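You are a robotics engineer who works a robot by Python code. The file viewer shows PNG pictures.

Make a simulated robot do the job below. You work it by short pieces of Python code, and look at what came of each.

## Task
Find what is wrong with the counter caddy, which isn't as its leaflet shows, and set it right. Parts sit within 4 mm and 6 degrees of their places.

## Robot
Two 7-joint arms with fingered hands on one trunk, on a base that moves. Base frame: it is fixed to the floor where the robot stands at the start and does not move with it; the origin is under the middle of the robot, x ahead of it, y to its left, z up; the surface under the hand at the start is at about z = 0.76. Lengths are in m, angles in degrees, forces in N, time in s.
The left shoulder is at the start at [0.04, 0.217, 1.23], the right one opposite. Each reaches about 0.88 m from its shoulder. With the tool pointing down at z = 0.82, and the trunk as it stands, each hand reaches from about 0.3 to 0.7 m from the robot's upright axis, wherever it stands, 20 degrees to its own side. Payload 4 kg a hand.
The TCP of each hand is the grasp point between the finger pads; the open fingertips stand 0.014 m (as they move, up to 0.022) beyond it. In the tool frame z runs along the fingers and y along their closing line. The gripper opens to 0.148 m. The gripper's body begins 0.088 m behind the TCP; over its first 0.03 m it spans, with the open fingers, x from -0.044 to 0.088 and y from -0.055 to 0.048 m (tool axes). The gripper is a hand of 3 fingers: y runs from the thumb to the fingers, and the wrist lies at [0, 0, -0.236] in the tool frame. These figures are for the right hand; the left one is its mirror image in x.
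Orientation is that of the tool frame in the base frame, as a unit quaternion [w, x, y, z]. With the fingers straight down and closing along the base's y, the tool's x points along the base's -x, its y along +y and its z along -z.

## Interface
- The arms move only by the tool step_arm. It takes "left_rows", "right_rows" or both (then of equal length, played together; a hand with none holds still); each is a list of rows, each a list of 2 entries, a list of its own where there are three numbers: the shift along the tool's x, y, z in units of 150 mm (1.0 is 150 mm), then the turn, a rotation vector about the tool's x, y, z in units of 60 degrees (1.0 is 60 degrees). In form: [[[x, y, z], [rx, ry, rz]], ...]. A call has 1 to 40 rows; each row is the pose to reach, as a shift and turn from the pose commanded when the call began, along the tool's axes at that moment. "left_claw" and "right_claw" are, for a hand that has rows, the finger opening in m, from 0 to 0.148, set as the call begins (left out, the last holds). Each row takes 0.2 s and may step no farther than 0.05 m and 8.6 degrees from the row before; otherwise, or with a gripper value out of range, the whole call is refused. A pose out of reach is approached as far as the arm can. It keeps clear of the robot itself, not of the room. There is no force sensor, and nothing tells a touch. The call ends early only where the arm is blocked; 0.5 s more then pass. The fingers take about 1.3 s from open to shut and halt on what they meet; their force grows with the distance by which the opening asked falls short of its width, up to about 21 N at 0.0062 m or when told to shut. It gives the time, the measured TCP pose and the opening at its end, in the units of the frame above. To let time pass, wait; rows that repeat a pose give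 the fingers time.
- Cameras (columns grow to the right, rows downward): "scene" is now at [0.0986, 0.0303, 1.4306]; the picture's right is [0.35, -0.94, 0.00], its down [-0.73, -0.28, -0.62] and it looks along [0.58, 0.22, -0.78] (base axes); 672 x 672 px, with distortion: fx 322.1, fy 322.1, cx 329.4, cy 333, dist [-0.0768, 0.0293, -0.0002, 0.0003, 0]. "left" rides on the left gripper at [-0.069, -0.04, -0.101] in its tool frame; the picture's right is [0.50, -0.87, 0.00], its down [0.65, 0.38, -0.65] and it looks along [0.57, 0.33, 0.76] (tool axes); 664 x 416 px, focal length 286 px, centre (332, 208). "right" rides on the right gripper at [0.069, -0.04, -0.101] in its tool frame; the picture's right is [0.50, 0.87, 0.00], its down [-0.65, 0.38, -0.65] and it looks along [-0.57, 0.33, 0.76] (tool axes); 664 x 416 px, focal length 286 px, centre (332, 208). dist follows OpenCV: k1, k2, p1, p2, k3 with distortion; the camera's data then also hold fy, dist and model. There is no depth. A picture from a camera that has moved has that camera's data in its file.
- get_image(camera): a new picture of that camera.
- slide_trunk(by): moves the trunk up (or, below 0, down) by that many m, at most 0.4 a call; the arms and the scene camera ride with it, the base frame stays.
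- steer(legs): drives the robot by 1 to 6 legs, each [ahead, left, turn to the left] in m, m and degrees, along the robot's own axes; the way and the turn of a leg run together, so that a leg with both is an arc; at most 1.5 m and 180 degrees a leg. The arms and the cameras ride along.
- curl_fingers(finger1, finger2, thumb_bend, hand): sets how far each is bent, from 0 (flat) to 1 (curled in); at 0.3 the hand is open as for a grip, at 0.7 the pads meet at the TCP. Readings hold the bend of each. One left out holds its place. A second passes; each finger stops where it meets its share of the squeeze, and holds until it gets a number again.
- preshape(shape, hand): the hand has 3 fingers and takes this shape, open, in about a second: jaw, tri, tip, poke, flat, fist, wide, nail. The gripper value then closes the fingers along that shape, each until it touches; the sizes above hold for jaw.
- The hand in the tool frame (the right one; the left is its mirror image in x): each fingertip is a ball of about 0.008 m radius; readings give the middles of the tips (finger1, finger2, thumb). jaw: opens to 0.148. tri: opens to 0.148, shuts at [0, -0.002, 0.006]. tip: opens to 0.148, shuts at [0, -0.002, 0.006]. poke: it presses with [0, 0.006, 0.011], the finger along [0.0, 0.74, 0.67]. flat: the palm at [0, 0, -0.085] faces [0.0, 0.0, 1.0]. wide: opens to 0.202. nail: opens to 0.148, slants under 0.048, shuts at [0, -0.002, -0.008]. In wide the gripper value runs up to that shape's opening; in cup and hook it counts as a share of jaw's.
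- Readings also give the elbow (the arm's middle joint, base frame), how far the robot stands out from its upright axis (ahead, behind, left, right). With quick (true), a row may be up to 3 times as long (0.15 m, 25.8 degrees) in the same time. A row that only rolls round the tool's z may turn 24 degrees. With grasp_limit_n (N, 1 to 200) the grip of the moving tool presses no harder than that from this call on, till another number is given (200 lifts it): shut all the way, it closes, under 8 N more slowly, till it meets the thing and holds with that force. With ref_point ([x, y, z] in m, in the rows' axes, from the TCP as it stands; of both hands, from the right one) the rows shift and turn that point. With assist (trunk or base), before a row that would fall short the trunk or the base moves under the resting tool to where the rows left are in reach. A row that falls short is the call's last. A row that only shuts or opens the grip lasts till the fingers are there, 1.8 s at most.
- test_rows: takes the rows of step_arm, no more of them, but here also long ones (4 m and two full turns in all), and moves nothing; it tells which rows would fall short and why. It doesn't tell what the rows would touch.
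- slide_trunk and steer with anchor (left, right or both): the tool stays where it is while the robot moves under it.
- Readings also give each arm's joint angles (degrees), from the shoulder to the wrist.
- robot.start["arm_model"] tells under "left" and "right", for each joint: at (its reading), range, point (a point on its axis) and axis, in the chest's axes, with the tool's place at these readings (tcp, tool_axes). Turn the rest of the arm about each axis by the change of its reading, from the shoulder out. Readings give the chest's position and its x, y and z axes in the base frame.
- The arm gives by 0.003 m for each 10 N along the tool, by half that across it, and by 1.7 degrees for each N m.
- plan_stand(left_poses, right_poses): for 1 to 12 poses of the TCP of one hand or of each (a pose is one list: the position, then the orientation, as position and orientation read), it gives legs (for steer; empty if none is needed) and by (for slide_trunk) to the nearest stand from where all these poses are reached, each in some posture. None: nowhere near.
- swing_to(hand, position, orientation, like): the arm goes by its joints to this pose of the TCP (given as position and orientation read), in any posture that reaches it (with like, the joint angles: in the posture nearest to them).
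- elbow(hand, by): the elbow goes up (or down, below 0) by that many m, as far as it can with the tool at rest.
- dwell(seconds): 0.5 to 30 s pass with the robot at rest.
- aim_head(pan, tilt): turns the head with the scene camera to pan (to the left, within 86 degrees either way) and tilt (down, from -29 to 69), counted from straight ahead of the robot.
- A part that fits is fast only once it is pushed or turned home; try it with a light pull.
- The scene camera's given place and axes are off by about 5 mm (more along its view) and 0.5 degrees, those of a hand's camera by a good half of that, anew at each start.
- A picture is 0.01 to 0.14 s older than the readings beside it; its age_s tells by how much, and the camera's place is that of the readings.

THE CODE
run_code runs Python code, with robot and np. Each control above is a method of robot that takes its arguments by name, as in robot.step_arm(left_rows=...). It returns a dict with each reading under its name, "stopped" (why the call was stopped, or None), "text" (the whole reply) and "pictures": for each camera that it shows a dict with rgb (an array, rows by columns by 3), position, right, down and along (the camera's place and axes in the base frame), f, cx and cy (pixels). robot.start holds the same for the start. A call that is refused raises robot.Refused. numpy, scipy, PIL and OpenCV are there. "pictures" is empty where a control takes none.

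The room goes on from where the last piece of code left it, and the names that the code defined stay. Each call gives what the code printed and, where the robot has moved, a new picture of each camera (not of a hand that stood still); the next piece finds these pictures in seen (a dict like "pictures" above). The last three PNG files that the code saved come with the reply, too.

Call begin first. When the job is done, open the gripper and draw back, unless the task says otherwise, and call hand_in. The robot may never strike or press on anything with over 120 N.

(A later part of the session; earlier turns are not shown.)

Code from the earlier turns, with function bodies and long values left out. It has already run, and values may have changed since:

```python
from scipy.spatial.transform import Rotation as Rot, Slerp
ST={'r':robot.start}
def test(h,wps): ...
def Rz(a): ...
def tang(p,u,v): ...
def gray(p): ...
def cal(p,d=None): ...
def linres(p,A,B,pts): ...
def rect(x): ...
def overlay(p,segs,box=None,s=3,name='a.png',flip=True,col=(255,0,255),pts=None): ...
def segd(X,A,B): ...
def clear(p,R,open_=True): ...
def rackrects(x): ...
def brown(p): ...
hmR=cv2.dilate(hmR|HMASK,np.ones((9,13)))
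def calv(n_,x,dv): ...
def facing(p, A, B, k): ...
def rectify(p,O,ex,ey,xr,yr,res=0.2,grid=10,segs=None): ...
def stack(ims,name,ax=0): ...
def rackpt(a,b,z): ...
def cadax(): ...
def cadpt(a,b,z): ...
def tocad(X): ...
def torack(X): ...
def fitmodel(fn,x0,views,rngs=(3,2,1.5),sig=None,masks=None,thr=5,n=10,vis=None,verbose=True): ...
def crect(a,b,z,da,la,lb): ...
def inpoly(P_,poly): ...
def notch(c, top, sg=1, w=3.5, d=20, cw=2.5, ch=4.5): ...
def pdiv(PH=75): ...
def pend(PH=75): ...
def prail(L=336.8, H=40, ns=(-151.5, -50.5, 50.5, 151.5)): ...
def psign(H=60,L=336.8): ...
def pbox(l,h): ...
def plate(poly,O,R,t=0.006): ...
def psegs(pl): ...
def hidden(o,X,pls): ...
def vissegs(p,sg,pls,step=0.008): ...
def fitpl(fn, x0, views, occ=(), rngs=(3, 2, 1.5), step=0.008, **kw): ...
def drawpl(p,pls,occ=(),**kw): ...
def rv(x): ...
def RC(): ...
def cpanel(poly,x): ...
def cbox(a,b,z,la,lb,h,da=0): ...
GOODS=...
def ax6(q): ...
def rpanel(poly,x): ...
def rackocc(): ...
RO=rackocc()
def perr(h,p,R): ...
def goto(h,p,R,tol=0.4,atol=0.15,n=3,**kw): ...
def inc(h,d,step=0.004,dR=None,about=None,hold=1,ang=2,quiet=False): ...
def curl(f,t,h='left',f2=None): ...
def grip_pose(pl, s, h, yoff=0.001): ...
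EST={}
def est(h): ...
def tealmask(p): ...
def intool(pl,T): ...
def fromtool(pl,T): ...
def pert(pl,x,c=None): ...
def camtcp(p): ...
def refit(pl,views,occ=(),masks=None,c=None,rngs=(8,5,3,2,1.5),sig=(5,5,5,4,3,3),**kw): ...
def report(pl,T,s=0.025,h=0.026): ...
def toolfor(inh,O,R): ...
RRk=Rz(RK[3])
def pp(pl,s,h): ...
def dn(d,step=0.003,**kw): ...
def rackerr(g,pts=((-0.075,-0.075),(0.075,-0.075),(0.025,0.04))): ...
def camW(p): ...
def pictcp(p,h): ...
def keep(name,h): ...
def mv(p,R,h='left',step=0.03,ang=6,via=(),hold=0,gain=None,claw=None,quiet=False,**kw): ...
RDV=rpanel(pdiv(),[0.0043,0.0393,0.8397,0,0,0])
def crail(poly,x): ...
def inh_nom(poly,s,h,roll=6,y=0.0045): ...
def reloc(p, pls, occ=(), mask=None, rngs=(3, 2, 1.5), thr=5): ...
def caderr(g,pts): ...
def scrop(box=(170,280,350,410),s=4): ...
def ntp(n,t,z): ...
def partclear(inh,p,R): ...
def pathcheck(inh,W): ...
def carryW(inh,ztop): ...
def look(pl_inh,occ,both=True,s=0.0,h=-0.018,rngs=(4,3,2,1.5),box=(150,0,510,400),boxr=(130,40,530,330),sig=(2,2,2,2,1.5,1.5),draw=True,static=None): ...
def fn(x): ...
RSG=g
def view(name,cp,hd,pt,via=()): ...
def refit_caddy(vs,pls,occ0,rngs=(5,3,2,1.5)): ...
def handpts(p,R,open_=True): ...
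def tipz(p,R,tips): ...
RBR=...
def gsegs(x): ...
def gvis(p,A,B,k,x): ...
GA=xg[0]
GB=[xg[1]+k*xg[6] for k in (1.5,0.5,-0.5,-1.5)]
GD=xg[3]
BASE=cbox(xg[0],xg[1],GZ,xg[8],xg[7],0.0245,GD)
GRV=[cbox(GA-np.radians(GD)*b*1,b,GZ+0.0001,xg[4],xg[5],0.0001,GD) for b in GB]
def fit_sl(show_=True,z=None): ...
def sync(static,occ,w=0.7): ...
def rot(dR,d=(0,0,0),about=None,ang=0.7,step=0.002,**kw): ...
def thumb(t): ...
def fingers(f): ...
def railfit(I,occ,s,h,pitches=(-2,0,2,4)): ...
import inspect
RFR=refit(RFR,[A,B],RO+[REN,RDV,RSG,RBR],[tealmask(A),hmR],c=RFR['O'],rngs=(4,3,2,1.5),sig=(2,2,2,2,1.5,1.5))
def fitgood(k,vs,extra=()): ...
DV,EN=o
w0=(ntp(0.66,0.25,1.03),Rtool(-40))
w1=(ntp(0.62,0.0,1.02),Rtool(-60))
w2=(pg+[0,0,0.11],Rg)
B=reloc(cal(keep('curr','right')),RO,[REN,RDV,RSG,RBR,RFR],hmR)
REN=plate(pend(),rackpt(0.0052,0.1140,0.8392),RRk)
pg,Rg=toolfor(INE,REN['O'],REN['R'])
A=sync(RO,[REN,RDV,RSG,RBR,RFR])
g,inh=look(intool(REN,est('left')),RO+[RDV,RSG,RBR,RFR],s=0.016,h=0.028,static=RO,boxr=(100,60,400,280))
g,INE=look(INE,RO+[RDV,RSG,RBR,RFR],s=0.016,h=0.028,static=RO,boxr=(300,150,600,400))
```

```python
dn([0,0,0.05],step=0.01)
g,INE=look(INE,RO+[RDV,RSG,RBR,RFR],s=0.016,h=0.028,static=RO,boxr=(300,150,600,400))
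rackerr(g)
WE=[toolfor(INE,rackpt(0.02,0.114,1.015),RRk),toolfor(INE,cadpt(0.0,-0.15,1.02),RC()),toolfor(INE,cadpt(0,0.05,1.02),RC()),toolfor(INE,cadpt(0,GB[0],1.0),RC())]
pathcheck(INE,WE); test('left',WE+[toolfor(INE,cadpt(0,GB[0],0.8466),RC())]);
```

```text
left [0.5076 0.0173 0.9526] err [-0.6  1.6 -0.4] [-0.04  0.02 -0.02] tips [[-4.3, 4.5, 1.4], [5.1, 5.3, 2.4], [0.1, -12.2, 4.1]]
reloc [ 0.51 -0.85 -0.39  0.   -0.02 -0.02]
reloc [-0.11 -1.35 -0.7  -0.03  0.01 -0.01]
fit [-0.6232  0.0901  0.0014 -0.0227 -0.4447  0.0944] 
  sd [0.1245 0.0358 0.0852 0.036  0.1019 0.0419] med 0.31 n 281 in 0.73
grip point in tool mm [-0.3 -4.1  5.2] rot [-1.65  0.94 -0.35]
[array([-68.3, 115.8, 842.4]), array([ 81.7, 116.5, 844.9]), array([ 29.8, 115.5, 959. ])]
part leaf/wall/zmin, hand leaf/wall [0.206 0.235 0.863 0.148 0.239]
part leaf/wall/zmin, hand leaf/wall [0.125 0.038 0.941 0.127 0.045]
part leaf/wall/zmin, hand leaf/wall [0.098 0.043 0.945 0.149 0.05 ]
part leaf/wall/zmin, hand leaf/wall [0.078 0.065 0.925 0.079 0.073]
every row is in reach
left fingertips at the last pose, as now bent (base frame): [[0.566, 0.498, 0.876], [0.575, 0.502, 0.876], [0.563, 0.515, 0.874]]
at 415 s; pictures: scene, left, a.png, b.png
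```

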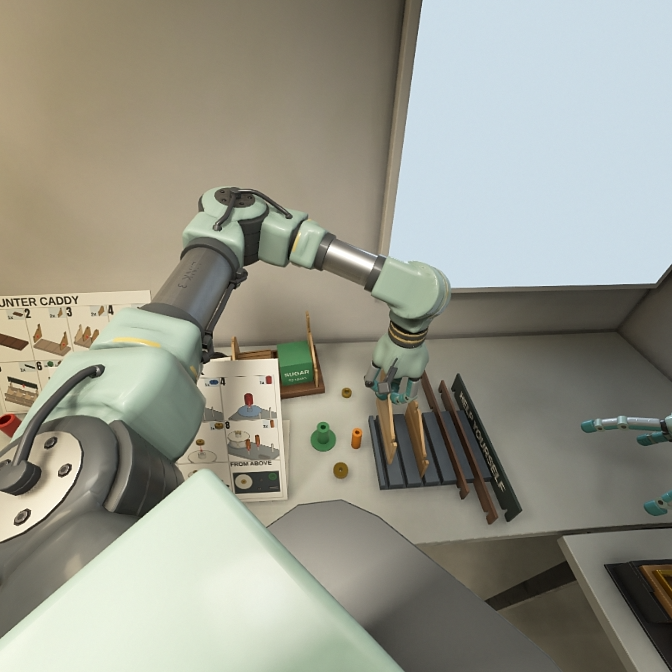

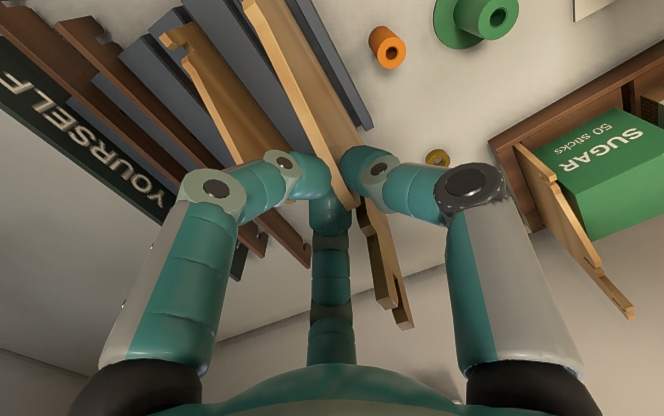

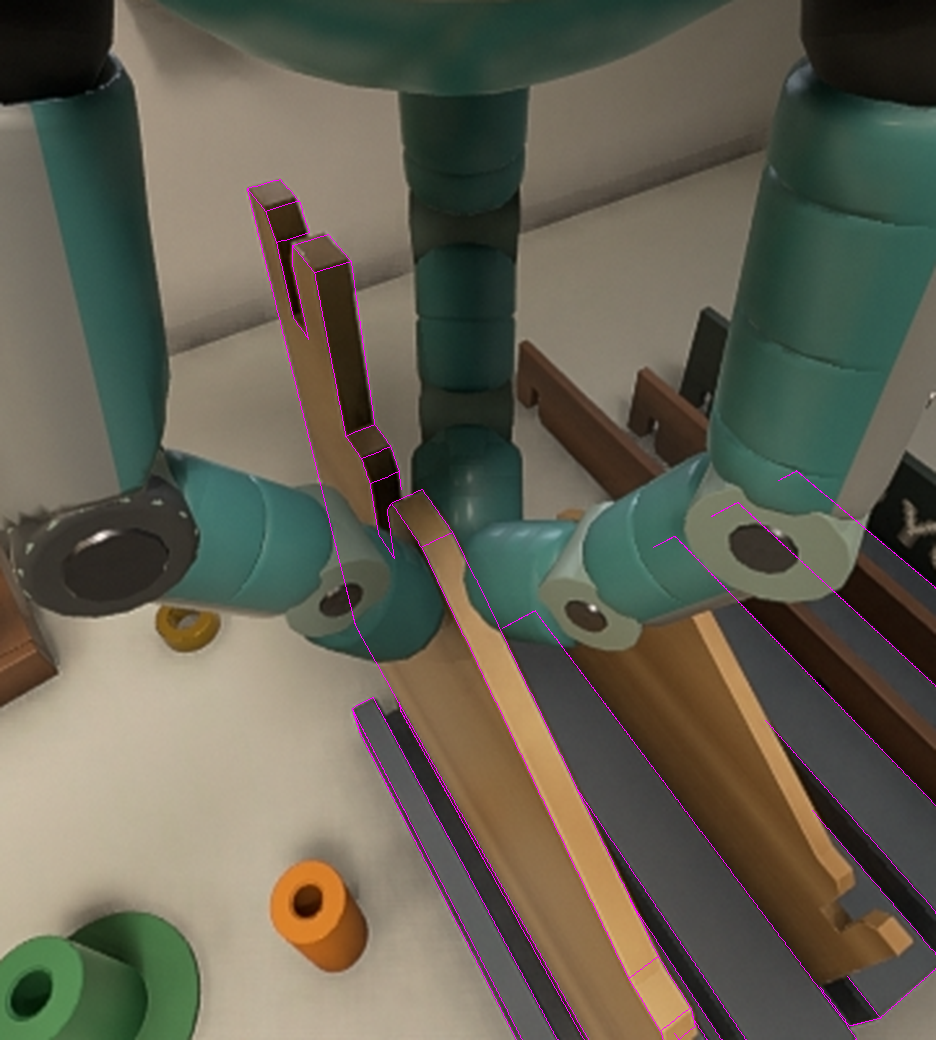

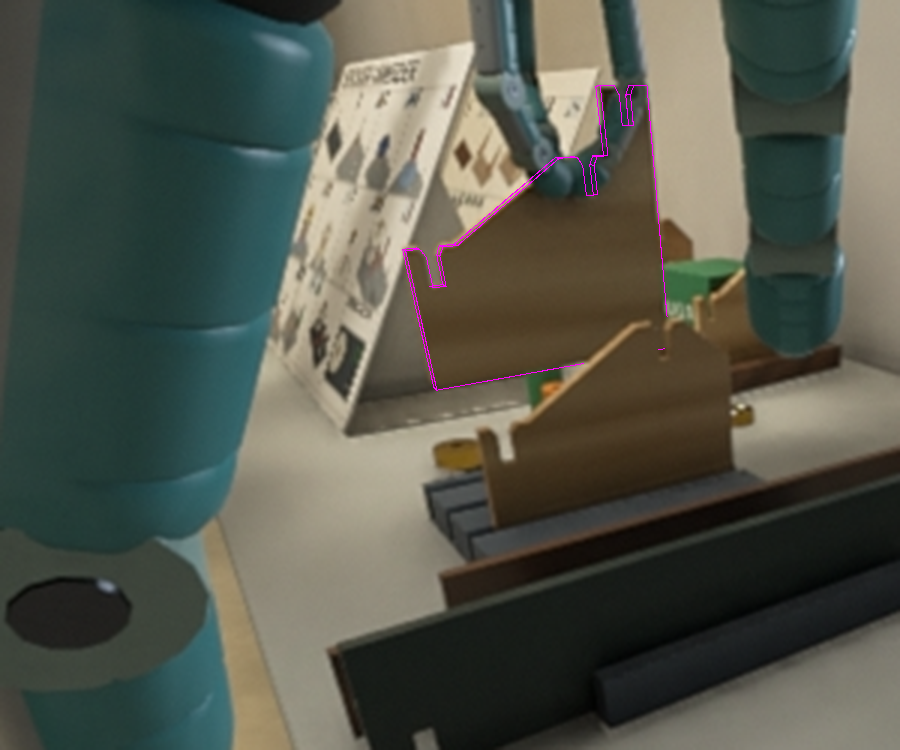

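```python
ST['inE0']=ST['A']
WE=[toolfor(INE,rackpt(0.02,0.114,1.015),RRk),toolfor(INE,cadpt(-0.03,-0.15,1.025),RC()),toolfor(INE,cadpt(-0.02,0.05,1.02),RC()),toolfor(INE,cadpt(0,GB[0],0.99),RC())]
pathcheck(INE,WE)
mv(*WE[1],via=WE[:1],step=0.015,ang=3)
mv(*WE[3],via=WE[2:3],step=0.015,ang=3)
goods=[GOODS['gr'],GOODS['li'],GOODS['sl']]
g,inh=look(INE,goods+[BASE,DV,EN],both=False,s=0.016,h=0.028,static=[BASE,DV,EN],box=(100,0,564,400))
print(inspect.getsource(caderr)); caderr(g)
```

```text
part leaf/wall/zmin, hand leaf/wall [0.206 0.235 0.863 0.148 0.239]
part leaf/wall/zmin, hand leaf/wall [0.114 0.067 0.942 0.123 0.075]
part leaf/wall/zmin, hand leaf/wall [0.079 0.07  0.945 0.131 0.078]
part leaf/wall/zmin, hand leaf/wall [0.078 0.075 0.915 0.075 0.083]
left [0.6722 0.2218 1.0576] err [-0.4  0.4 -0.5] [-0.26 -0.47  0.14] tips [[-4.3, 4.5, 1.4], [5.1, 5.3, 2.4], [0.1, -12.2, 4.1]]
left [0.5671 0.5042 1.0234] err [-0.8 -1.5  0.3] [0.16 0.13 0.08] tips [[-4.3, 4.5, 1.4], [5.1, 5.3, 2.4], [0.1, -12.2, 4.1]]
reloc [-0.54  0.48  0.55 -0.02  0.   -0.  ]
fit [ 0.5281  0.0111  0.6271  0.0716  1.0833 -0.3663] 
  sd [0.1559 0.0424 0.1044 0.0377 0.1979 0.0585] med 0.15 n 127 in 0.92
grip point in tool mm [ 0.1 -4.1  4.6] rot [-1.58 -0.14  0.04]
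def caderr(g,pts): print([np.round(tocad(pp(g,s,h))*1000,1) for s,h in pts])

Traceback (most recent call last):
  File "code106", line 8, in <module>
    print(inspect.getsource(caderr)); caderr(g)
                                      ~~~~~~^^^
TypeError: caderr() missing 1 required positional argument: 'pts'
at 426 s; pictures: scene, left, a.png
```

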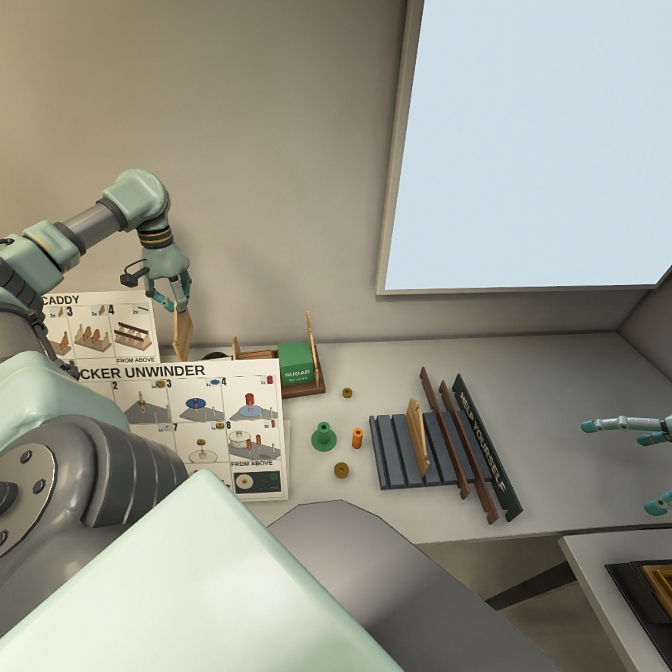

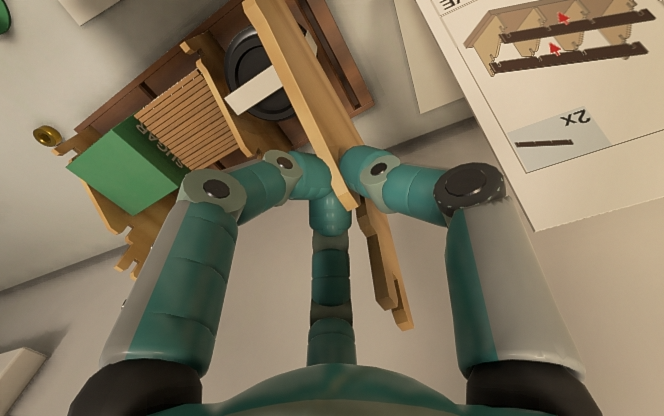

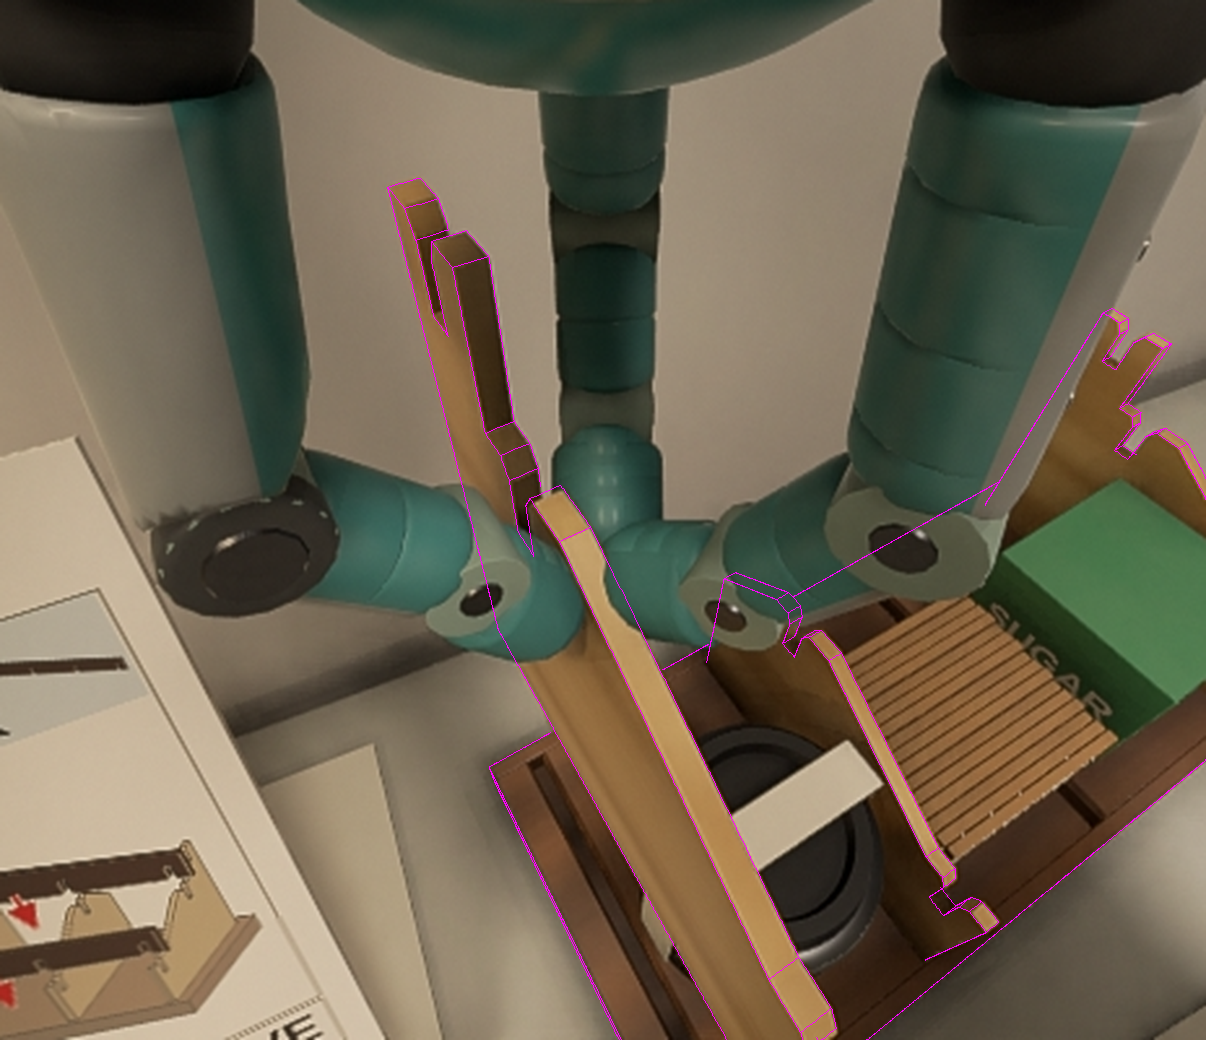

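```python
PTS=((-0.075,-0.075),(0.075,-0.075),(0.025,0.04))
A1=ST['A']; caderr(g,PTS)
A0=ST['inE0']; g0=refit(fromtool(inh,A0['tcp']),[A0],RO+[RDV],[tealmask(A0)],c=A0['tcp'][0],rngs=(3,2,1.5),sig=(2,2,2,2,1.5,1.5)); report(g0,A0['tcp'],0.016,0.028)
INE=inh
mv(*toolfor(INE,cadpt(0,GB[0]+0.001,0.92),RC()),step=0.01)
g,inh=look(INE,goods+[BASE,DV,EN],both=False,s=0.016,h=0.028,static=[BASE,DV,EN,GRV[0]],box=(100,0,664,400))
caderr(g,PTS); A2=ST['A']
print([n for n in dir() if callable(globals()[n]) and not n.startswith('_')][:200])
```

```text
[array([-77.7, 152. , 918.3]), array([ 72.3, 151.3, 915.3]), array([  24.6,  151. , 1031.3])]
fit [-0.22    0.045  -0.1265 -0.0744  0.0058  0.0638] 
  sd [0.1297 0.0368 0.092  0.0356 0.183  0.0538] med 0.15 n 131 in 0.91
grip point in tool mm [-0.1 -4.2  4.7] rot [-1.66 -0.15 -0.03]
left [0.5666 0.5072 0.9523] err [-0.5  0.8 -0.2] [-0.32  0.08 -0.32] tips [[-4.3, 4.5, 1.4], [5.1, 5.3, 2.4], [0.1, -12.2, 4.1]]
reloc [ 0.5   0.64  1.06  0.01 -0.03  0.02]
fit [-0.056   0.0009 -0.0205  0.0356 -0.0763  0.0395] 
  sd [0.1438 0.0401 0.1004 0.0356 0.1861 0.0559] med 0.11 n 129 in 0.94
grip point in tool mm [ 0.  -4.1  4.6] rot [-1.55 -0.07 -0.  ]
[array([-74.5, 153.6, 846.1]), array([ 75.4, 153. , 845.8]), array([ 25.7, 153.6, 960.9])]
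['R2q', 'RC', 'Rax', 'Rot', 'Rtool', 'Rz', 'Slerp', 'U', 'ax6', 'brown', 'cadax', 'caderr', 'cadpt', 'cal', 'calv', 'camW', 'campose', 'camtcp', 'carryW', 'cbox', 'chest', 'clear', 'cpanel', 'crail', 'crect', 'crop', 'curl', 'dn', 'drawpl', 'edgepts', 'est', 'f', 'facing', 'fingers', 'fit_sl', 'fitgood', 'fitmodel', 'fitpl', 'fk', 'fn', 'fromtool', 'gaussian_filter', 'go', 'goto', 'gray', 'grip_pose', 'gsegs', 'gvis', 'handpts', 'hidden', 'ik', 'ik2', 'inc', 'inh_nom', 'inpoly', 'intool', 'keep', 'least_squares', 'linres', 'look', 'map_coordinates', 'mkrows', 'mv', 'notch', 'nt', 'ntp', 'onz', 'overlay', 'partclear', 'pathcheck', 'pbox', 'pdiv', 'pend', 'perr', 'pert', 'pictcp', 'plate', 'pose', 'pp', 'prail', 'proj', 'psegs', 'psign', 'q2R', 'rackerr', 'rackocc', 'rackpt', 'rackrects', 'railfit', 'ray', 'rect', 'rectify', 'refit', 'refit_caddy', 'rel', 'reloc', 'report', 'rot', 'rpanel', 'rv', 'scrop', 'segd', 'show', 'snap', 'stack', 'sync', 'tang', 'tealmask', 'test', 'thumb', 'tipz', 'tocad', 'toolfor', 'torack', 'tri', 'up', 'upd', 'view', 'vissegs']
at 428 s; pictures: scene, left, a.png
```

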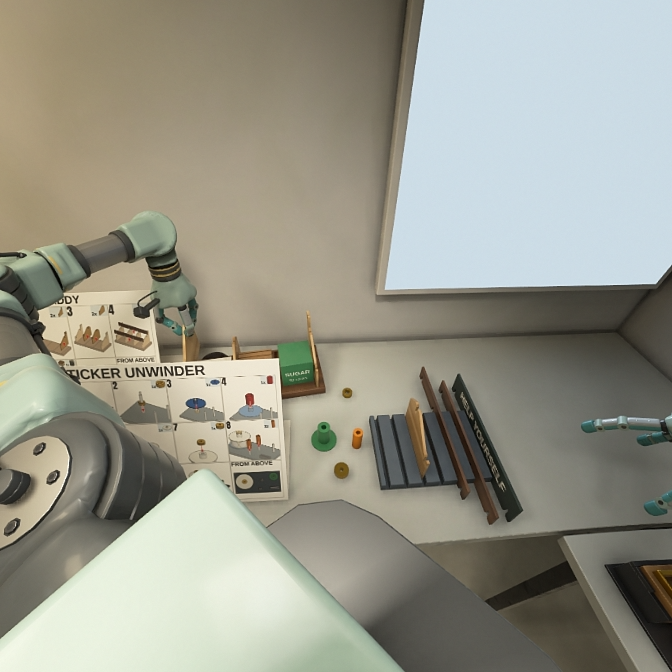

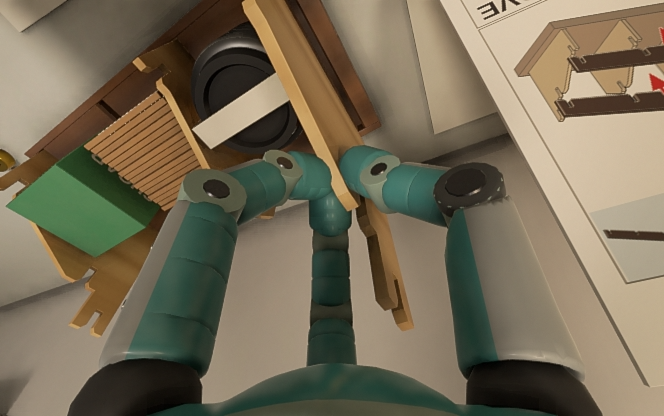

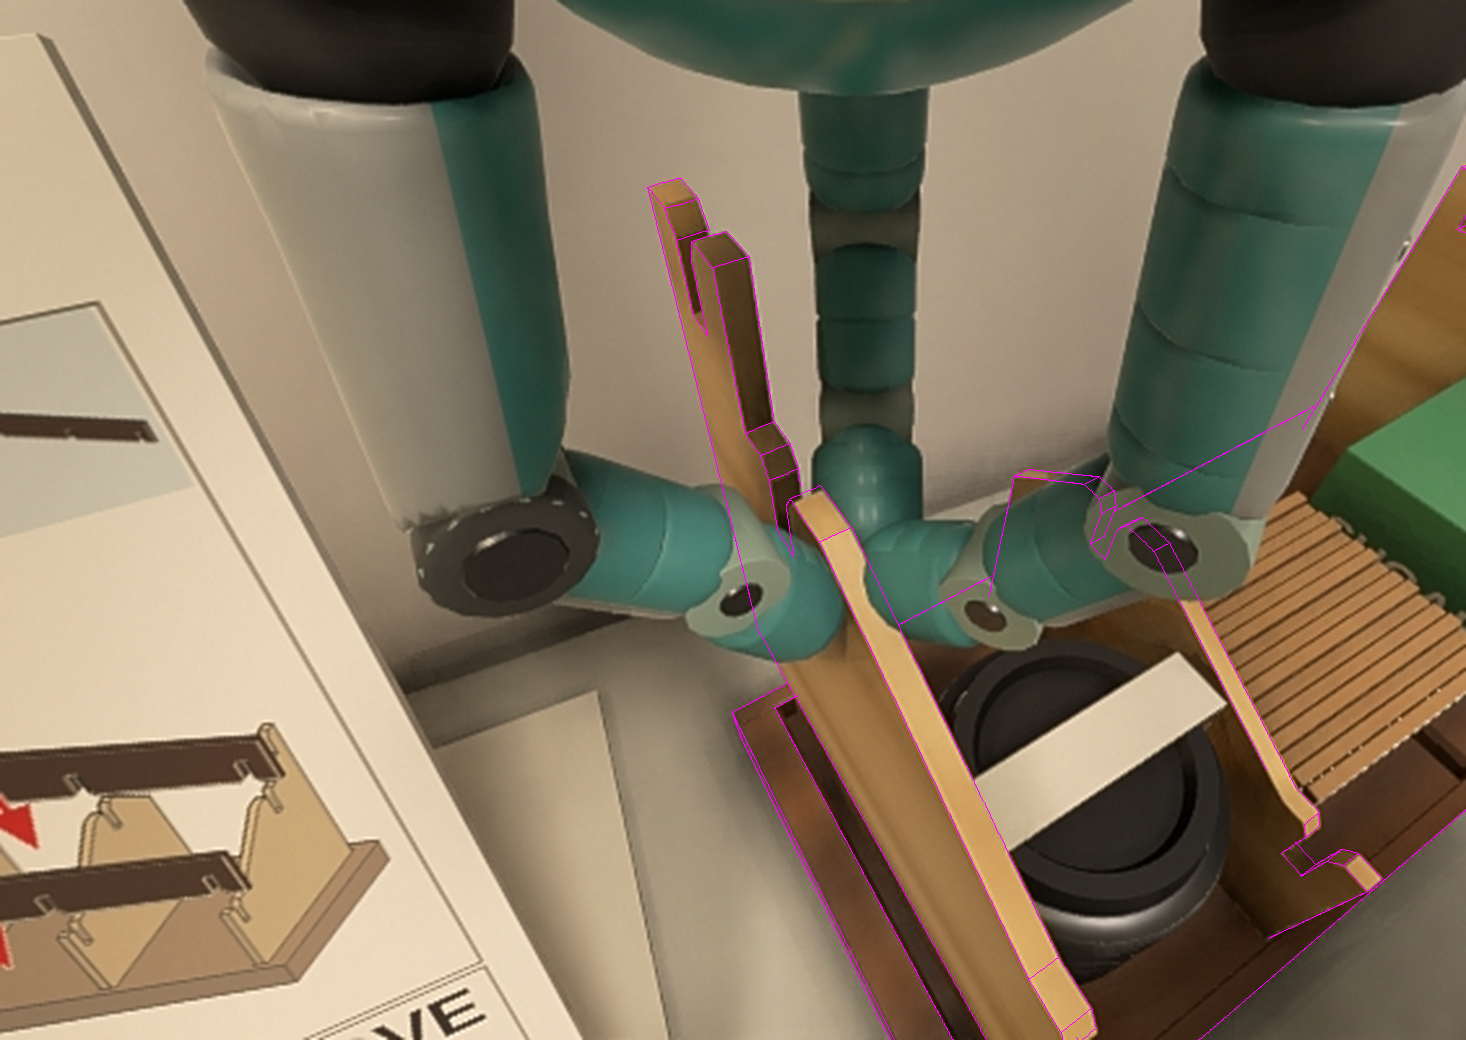

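```python
def rayv(p,u,v):
    d=np.array(p['along'])+np.array(p['right'])*(u-p['cx'])/p['f']+np.array(p['down'])*(v-p['cy'])/p['f']; return np.array(p['position']),d/np.linalg.norm(d)
def tri2(*obs):
    M=np.zeros((3,3)); r=np.zeros(3)
    for p,u,v in obs:
        o,d=rayv(p,u,v); P_=np.eye(3)-np.outer(d,d); M+=P_; r+=P_@o
    X=np.linalg.solve(M,r); return X,[round(float(np.linalg.norm(np.cross(X-rayv(*o)[0],rayv(*o)[1])))*1000,1) for o in obs]
X,e=tri2((A1,534,231),(A2,649,387)); print('corner',np.round(tocad(X)*1000,1),e)
# the edge line: planes through both cameras
def plane(p,a,b):
    o,d1=rayv(p,*a); _,d2=rayv(p,*b); n=np.cross(d1,d2); return o,n/np.linalg.norm(n)
o1,n1=plane(A1,(534,231),(417,0)); o2,n2=plane(A2,(649,387),(441,0))
d=np.cross(n1,n2); d/=np.linalg.norm(d); d*=np.sign(d[2])
for z in (1.0,0.95,0.9,0.8):
    print(np.round(tocad(X+d*(z-X[2])/d[2])*1000,1))
```

```text
corner [  88.4  221.7 1027.4] [0.2, 0.2]
[  74.4  224.1 1000. ]
[ 48.9 228.5 950. ]
[ 23.4 232.9 900. ]
[-27.6 241.7 800. ]
at 428 s; pictures: none, as the robot has not moved
```

```python
def cornerpose(inh,a,b,z,th,s=-0.075,h=-0.075):
    R=RC()@Rz(GD)@rv([0,th,0]); O=cadpt(a,b,z)-R@np.array([s,0,h]); return toolfor(inh,O,R)
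def lookc(inh,static,others,draw=True,box=(100,0,664,400),w=0.7,pts=PTS,s=0.016,h=0.028):
    g,i2=look(inh,others+[q for q in static if not any(q is r for r in GRV)],both=False,s=s,h=h,static=static,box=box,draw=draw)
    B=ST['A']; p,R=est('left')
    print('true-est',np.round(RC().T@(B['tcp'][0]-p)*1000,2),np.round(np.degrees(RC().T@Rot.from_matrix(B['tcp'][1]@R.T).as_rotvec()),2))
    EST['left']=(p+w*(B['tcp'][0]-p),Rot.from_rotvec(w*Rot.from_matrix(B['tcp'][1]@R.T).as_rotvec()).as_matrix()@R)
    caderr(g,pts); return g,i2
print(GD,GA,GB)
INE=inh
mv(*cornerpose(INE,-0.073,GB[0]+0.0003,0.790,-3),step=0.008,ang=1,hold=1)
g,inh=lookc(INE,[BASE,DV,EN,GRV[0]],goods)
```

```text
-0.10885706450596354 0.00029849099061652235 [np.float64(0.15147344089120157), np.float64(0.05127353281395209), np.float64(-0.0489263752632974), np.float64(-0.1491262833405469)]
left [0.5645 0.5038 0.9024] err [ 0.4 -0.2  0.3] [0.07 0.08 0.18] tips [[-4.3, 4.5, 1.4], [5.1, 5.3, 2.4], [0.1, -12.2, 4.1]]
reloc [ 0.19  0.38 -0.22  0.07 -0.02 -0.03]
fit [ 0.0394  0.0013 -0.023   0.0603  0.1741  0.004 ] 
  sd [0.1375 0.0375 0.0943 0.0345 0.1989 0.0574] med 0.13 n 129 in 0.95
grip point in tool mm [ 0.1 -4.1  4.6] rot [-1.49 -0.24 -0.01]
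true-est [1.85 0.53 0.17] [ 0.05 -0.05 -0.02]
[array([-71.3, 152.3, 790.6]), array([ 78.5, 152.4, 798.1]), array([ 22.9, 151.9, 910.4])]
at 430 s; pictures: scene, left, a.png
```

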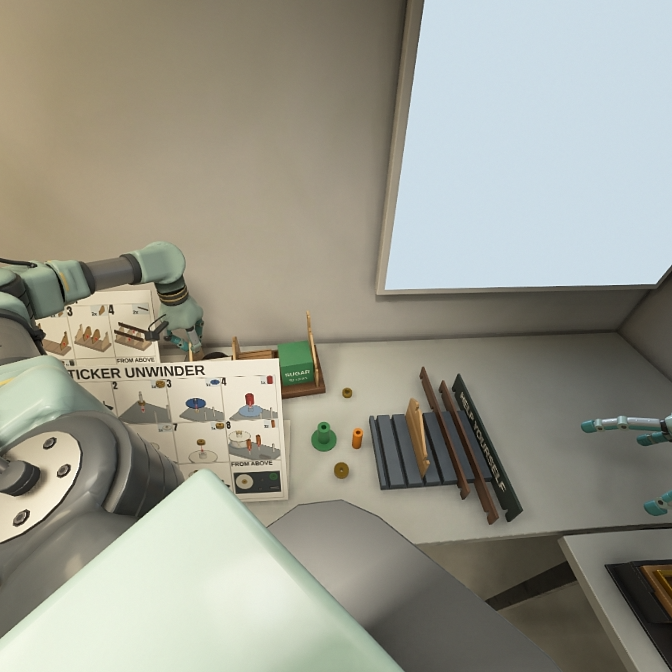

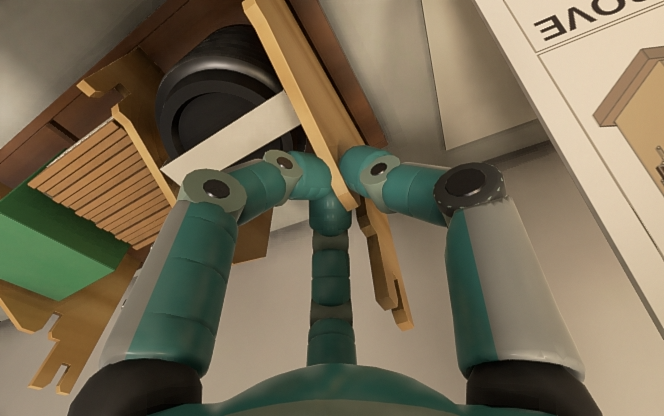

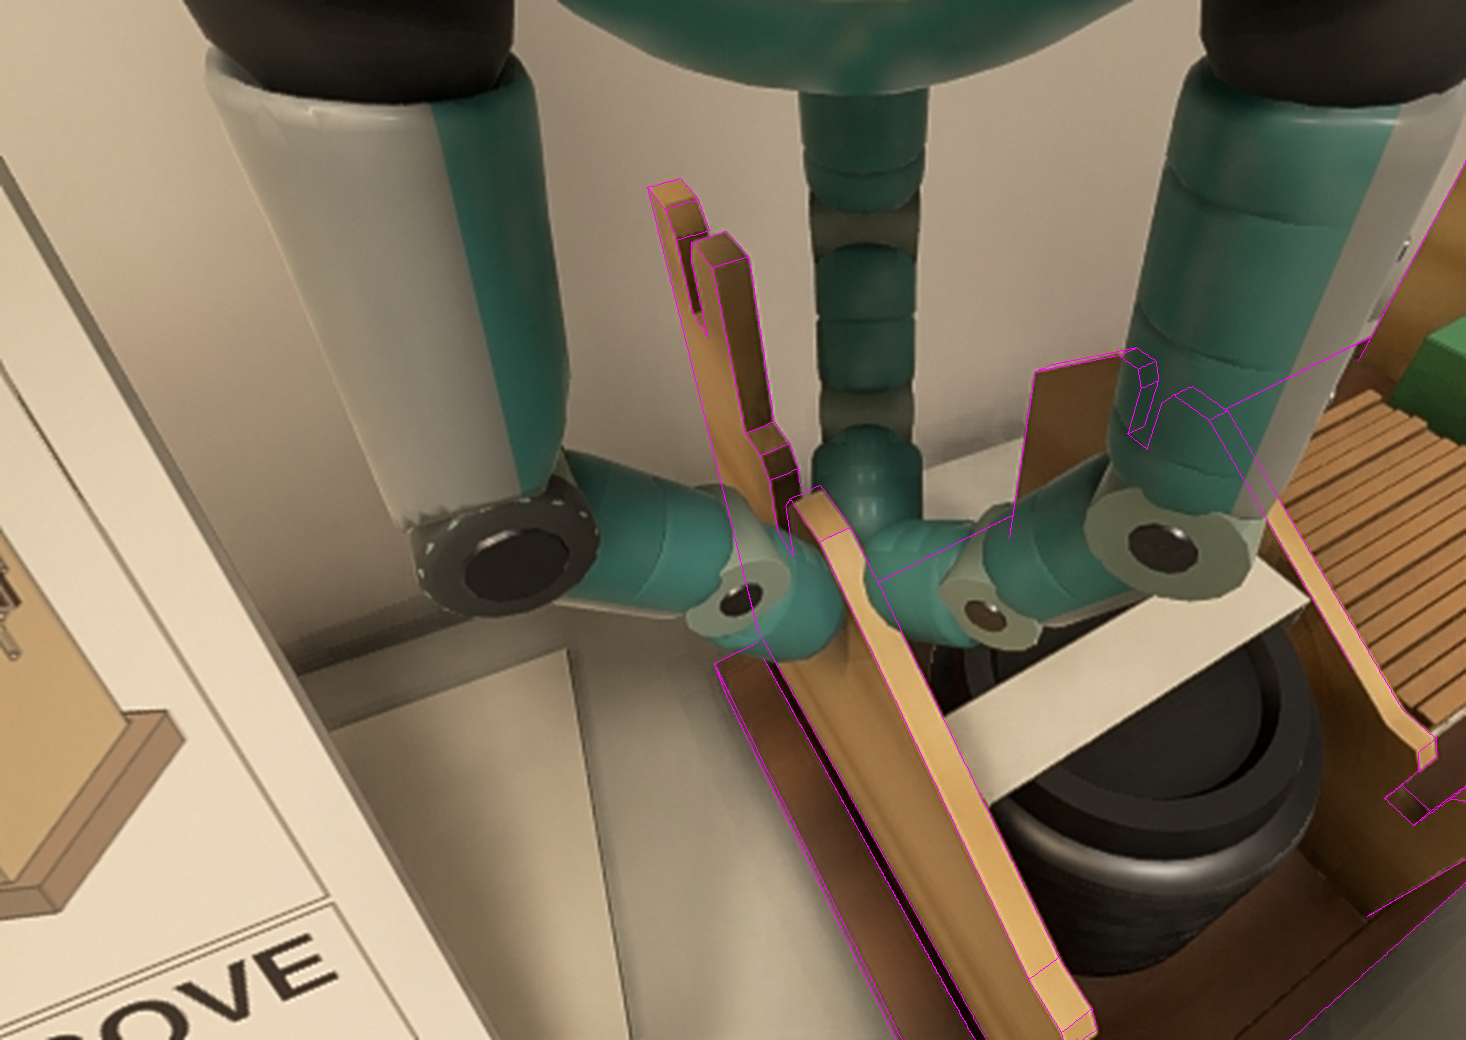

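```python
mv(*cornerpose(INE,-0.0728,GB[0]+0.0002,0.7797,-3),step=0.003,ang=1,hold=1,gain=0.2)
g,inh=lookc(INE,[BASE,DV,EN,GRV[0]],goods,w=0.5)
```

```text
left [0.5642 0.5032 0.8918] err [-0.1 -0.8 -0. ] [0.07 0.11 0.19] tips [[-4.3, 4.5, 1.4], [5.1, 5.3, 2.4], [0.1, -12.2, 4.1]]
reloc [ 0.32  0.7  -0.26  0.05 -0.04 -0.04]
fit [ 0.0192 -0.0049 -0.0142  0.1248  0.2184 -0.1048] 
  sd [0.1408 0.0371 0.0944 0.0433 0.2102 0.0592] med 0.19 n 119 in 0.93
grip point in tool mm [ 0.1 -4.1  4.6] rot [-1.42 -0.28  0.1 ]
true-est [ 0.93 -0.31  0.35] [ 0.1  -0.01  0.09]
[array([-72.4, 151.7, 780.4]), array([ 77.5, 151.5, 787.6]), array([ 21.9, 151. , 900.1])]
at 431 s; pictures: scene, left, a.png
```

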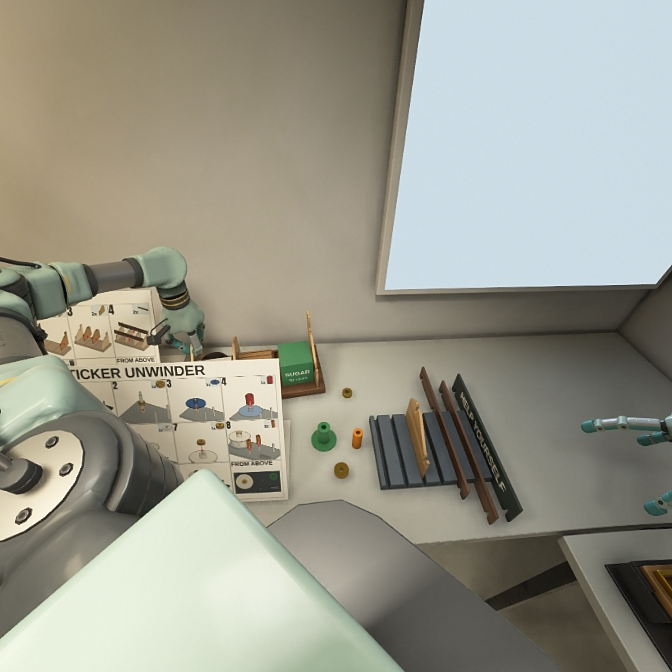

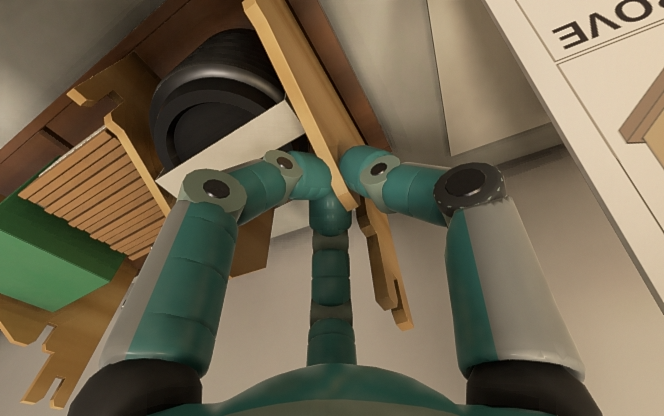

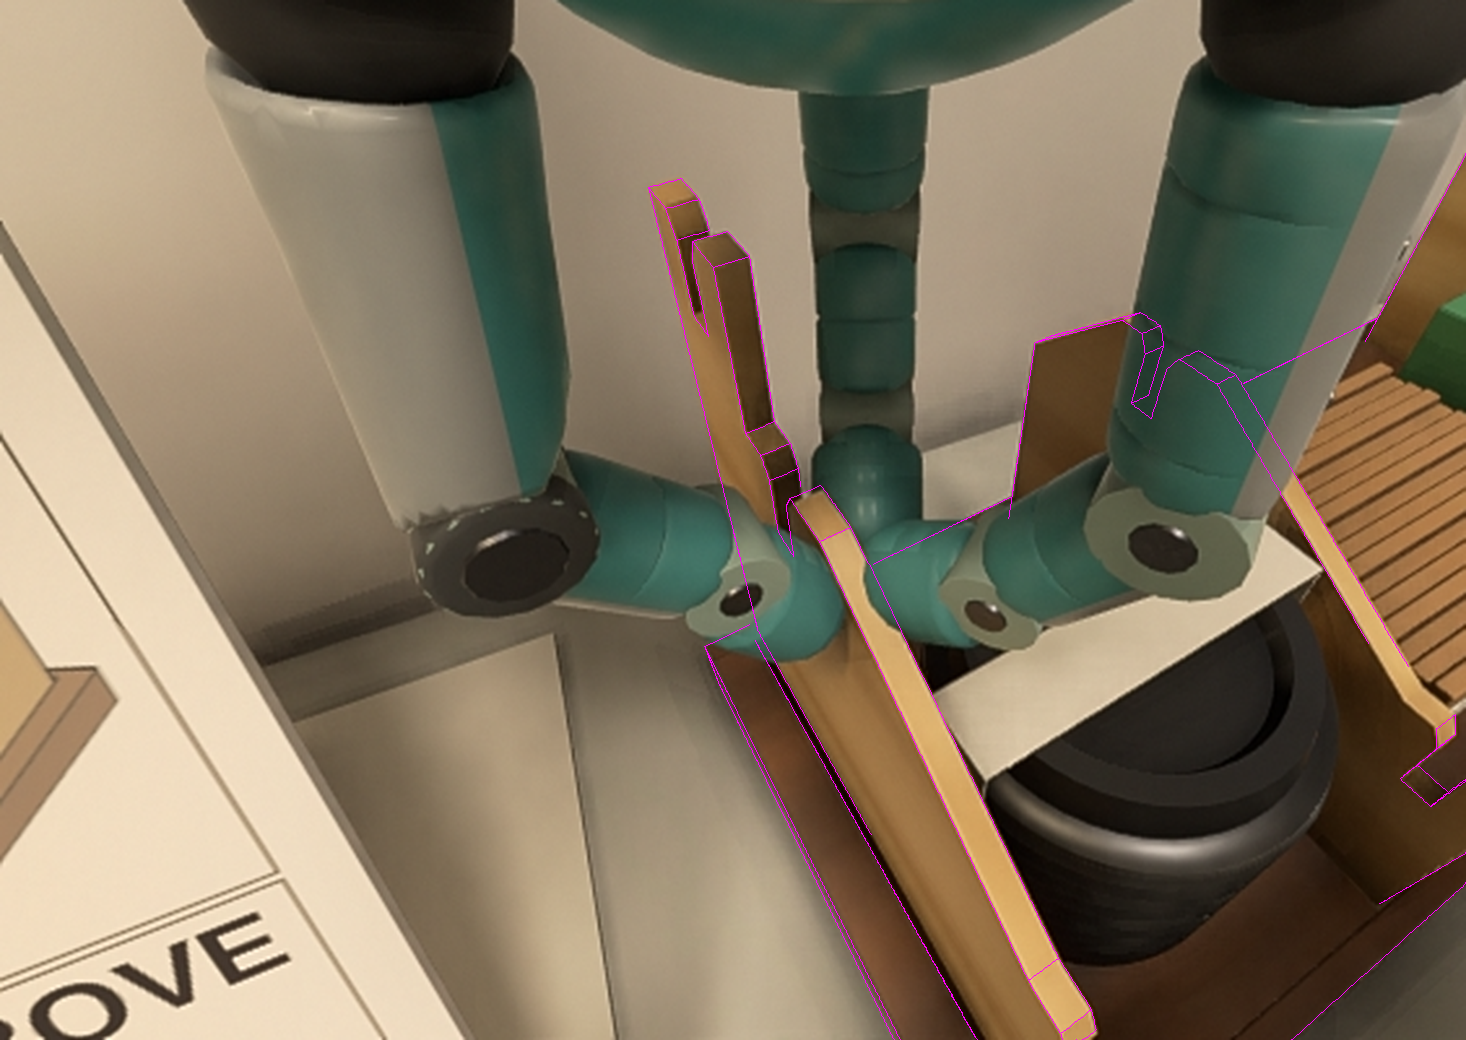

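```python
mv(*cornerpose(INE,-0.0758,GB[0]+0.0002,0.7795,-3),step=0.001,ang=1,hold=1,gain=0)
g,inh=lookc(INE,[BASE,DV,EN,GRV[0]],goods,w=0.4,draw=False)
mv(*cornerpose(INE,-0.0757,GB[0]+0.0002,0.7792,-0.3),step=0.001,ang=0.4,hold=1,gain=0)
g,inh=lookc(INE,[BASE,DV,EN,GRV[0]],goods,w=0.4)
```

```text
left [0.5607 0.5021 0.8919] err [-0.9 -0.5  0.3] [0.   0.16 0.19] tips [[-4.3, 4.5, 1.4], [5.1, 5.3, 2.4], [0.1, -12.2, 4.1]]
reloc [ 0.66  1.12 -0.14  0.07 -0.06 -0.03]
fit [-0.0419  0.032   0.0078 -0.1771 -0.0259  0.0702] 
  sd [0.1407 0.0369 0.0936 0.0467 0.2088 0.0584] med 0.18 n 116 in 0.92
grip point in tool mm [ 0.  -4.2  4.6] rot [-1.72 -0.04 -0.08]
true-est [0.5  0.47 0.11] [0.11 0.06 0.16]
[array([-75.4, 151.7, 779.7]), array([ 74.4, 152. , 787.4]), array([ 18.5, 152. , 899.7])]
left [0.5645 0.5053 0.8874] err [-1.9  0.3  0.2] [ 0.01 -0.18 -0.09] tips [[-4.3, 4.5, 1.4], [5.1, 5.3, 2.4], [0.1, -12.2, 4.1]]
reloc [ 0.16 -0.18 -0.21  0.05 -0.01 -0.04]
fit [-0.0476  0.0112 -0.024  -0.1671 -0.3459  0.0096] 
  sd [0.1554 0.0362 0.0914 0.1411 0.2407 0.065 ] med 0.14 n 101 in 0.93
grip point in tool mm [ 0.  -4.1  4.6] rot [-1.71  0.28 -0.02]
true-est [-0.96  0.98  0.37] [-0.02 -0.19 -0.13]
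[array([-75.7, 152.5, 778.7]), array([ 74.3, 151.9, 780.9]), array([ 22.6, 152.5, 895.1])]
at 434 s; pictures: scene, left, a.png
```

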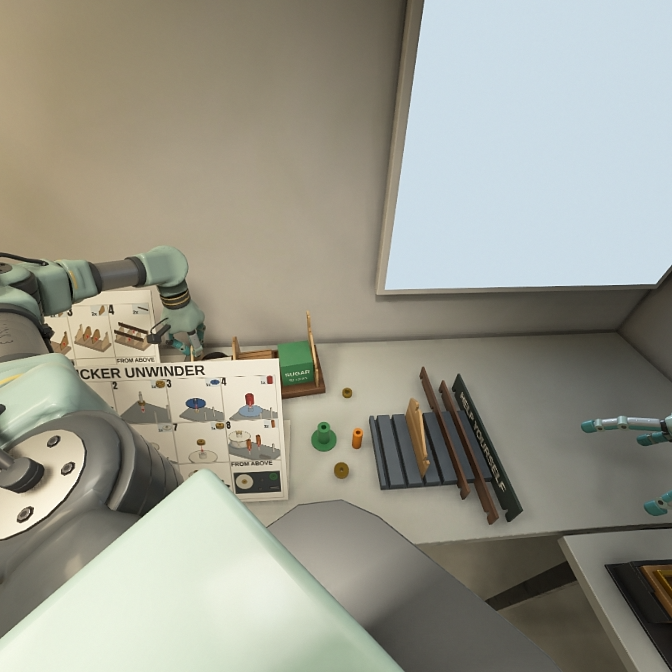

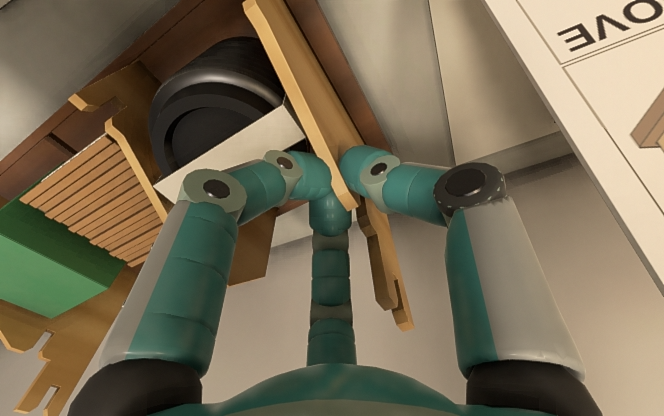

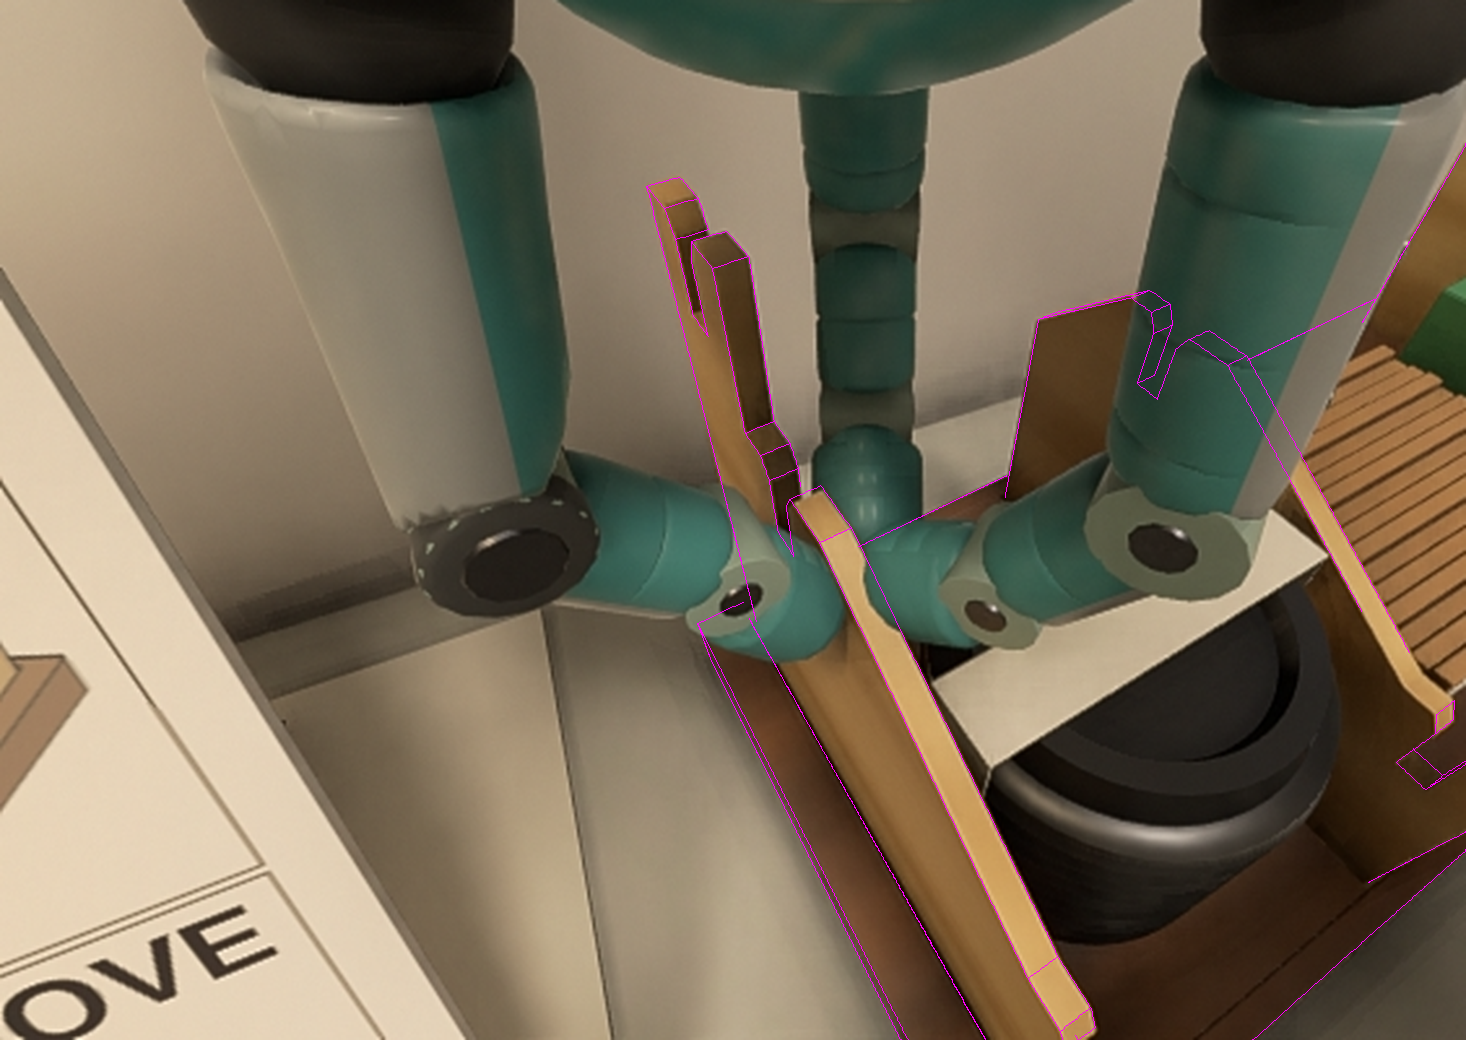

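```python
mv(*cornerpose(INE,-0.0748,GB[0]+0.0000,0.7745,0.1),step=0.0012,ang=0.4,hold=1,gain=0)
g,inh=lookc(INE,[BASE,DV,EN,GRV[0]],goods,w=0.4,draw=False)
mv(*cornerpose(INE,-0.0747,GB[0]+0.0001,0.7708,0.1),step=0.001,ang=0.4,hold=1,gain=0)
g,inh=lookc(INE,[BASE,DV,EN,GRV[0]],goods,w=0.0)
```

```text
left [0.5676 0.506  0.8814] err [-0.4  0.5 -0.4] [ 0.02  0.06 -0.2 ] tips [[-4.3, 4.5, 1.4], [5.1, 5.3, 2.4], [0.1, -12.2, 4.1]]
reloc [ 0.06 -0.53  0.48  0.01 -0.01 -0.01]
fit [ 0.0079  0.0045 -0.0057  0.0068  0.0373 -0.0075] 
  sd [0.1595 0.0362 0.091  0.1493 0.25   0.0668] med 0.18 n 102 in 0.94
grip point in tool mm [ 0.1 -4.1  4.6] rot [-1.54 -0.1   0.  ]
true-est [0.36 1.25 0.59] [ 0.04  0.03 -0.21]
[array([-74.5, 153.2, 775.2]), array([ 75.4, 152.3, 774.8]), array([ 25.8, 152.5, 889.9])]
left [0.5675 0.5046 0.8788] err [-0.5 -1.   0.6] [ 0.   -0.07 -0.26] tips [[-4.3, 4.5, 1.4], [5.1, 5.3, 2.4], [0.1, -12.2, 4.1]]
reloc [ 0.64 -0.45  0.01  0.05  0.02  0.03]
fit [0.0708 0.0358 0.1189 0.1097 0.4473 0.0649] 
  sd [0.1615 0.0363 0.0925 0.1521 0.2567 0.0667] med 0.19 n 103 in 0.93
grip point in tool mm [ 0.1 -4.2  4.5] rot [-1.44 -0.52 -0.06]
true-est [-0.4  -0.55  0.86] [ 0.02 -0.07 -0.23]
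[array([-75.7, 151.6, 772.4]), array([ 74.3, 150.8, 771.1]), array([ 25.2, 150.8, 886.6])]
at 437 s; pictures: scene, left, a.png
```

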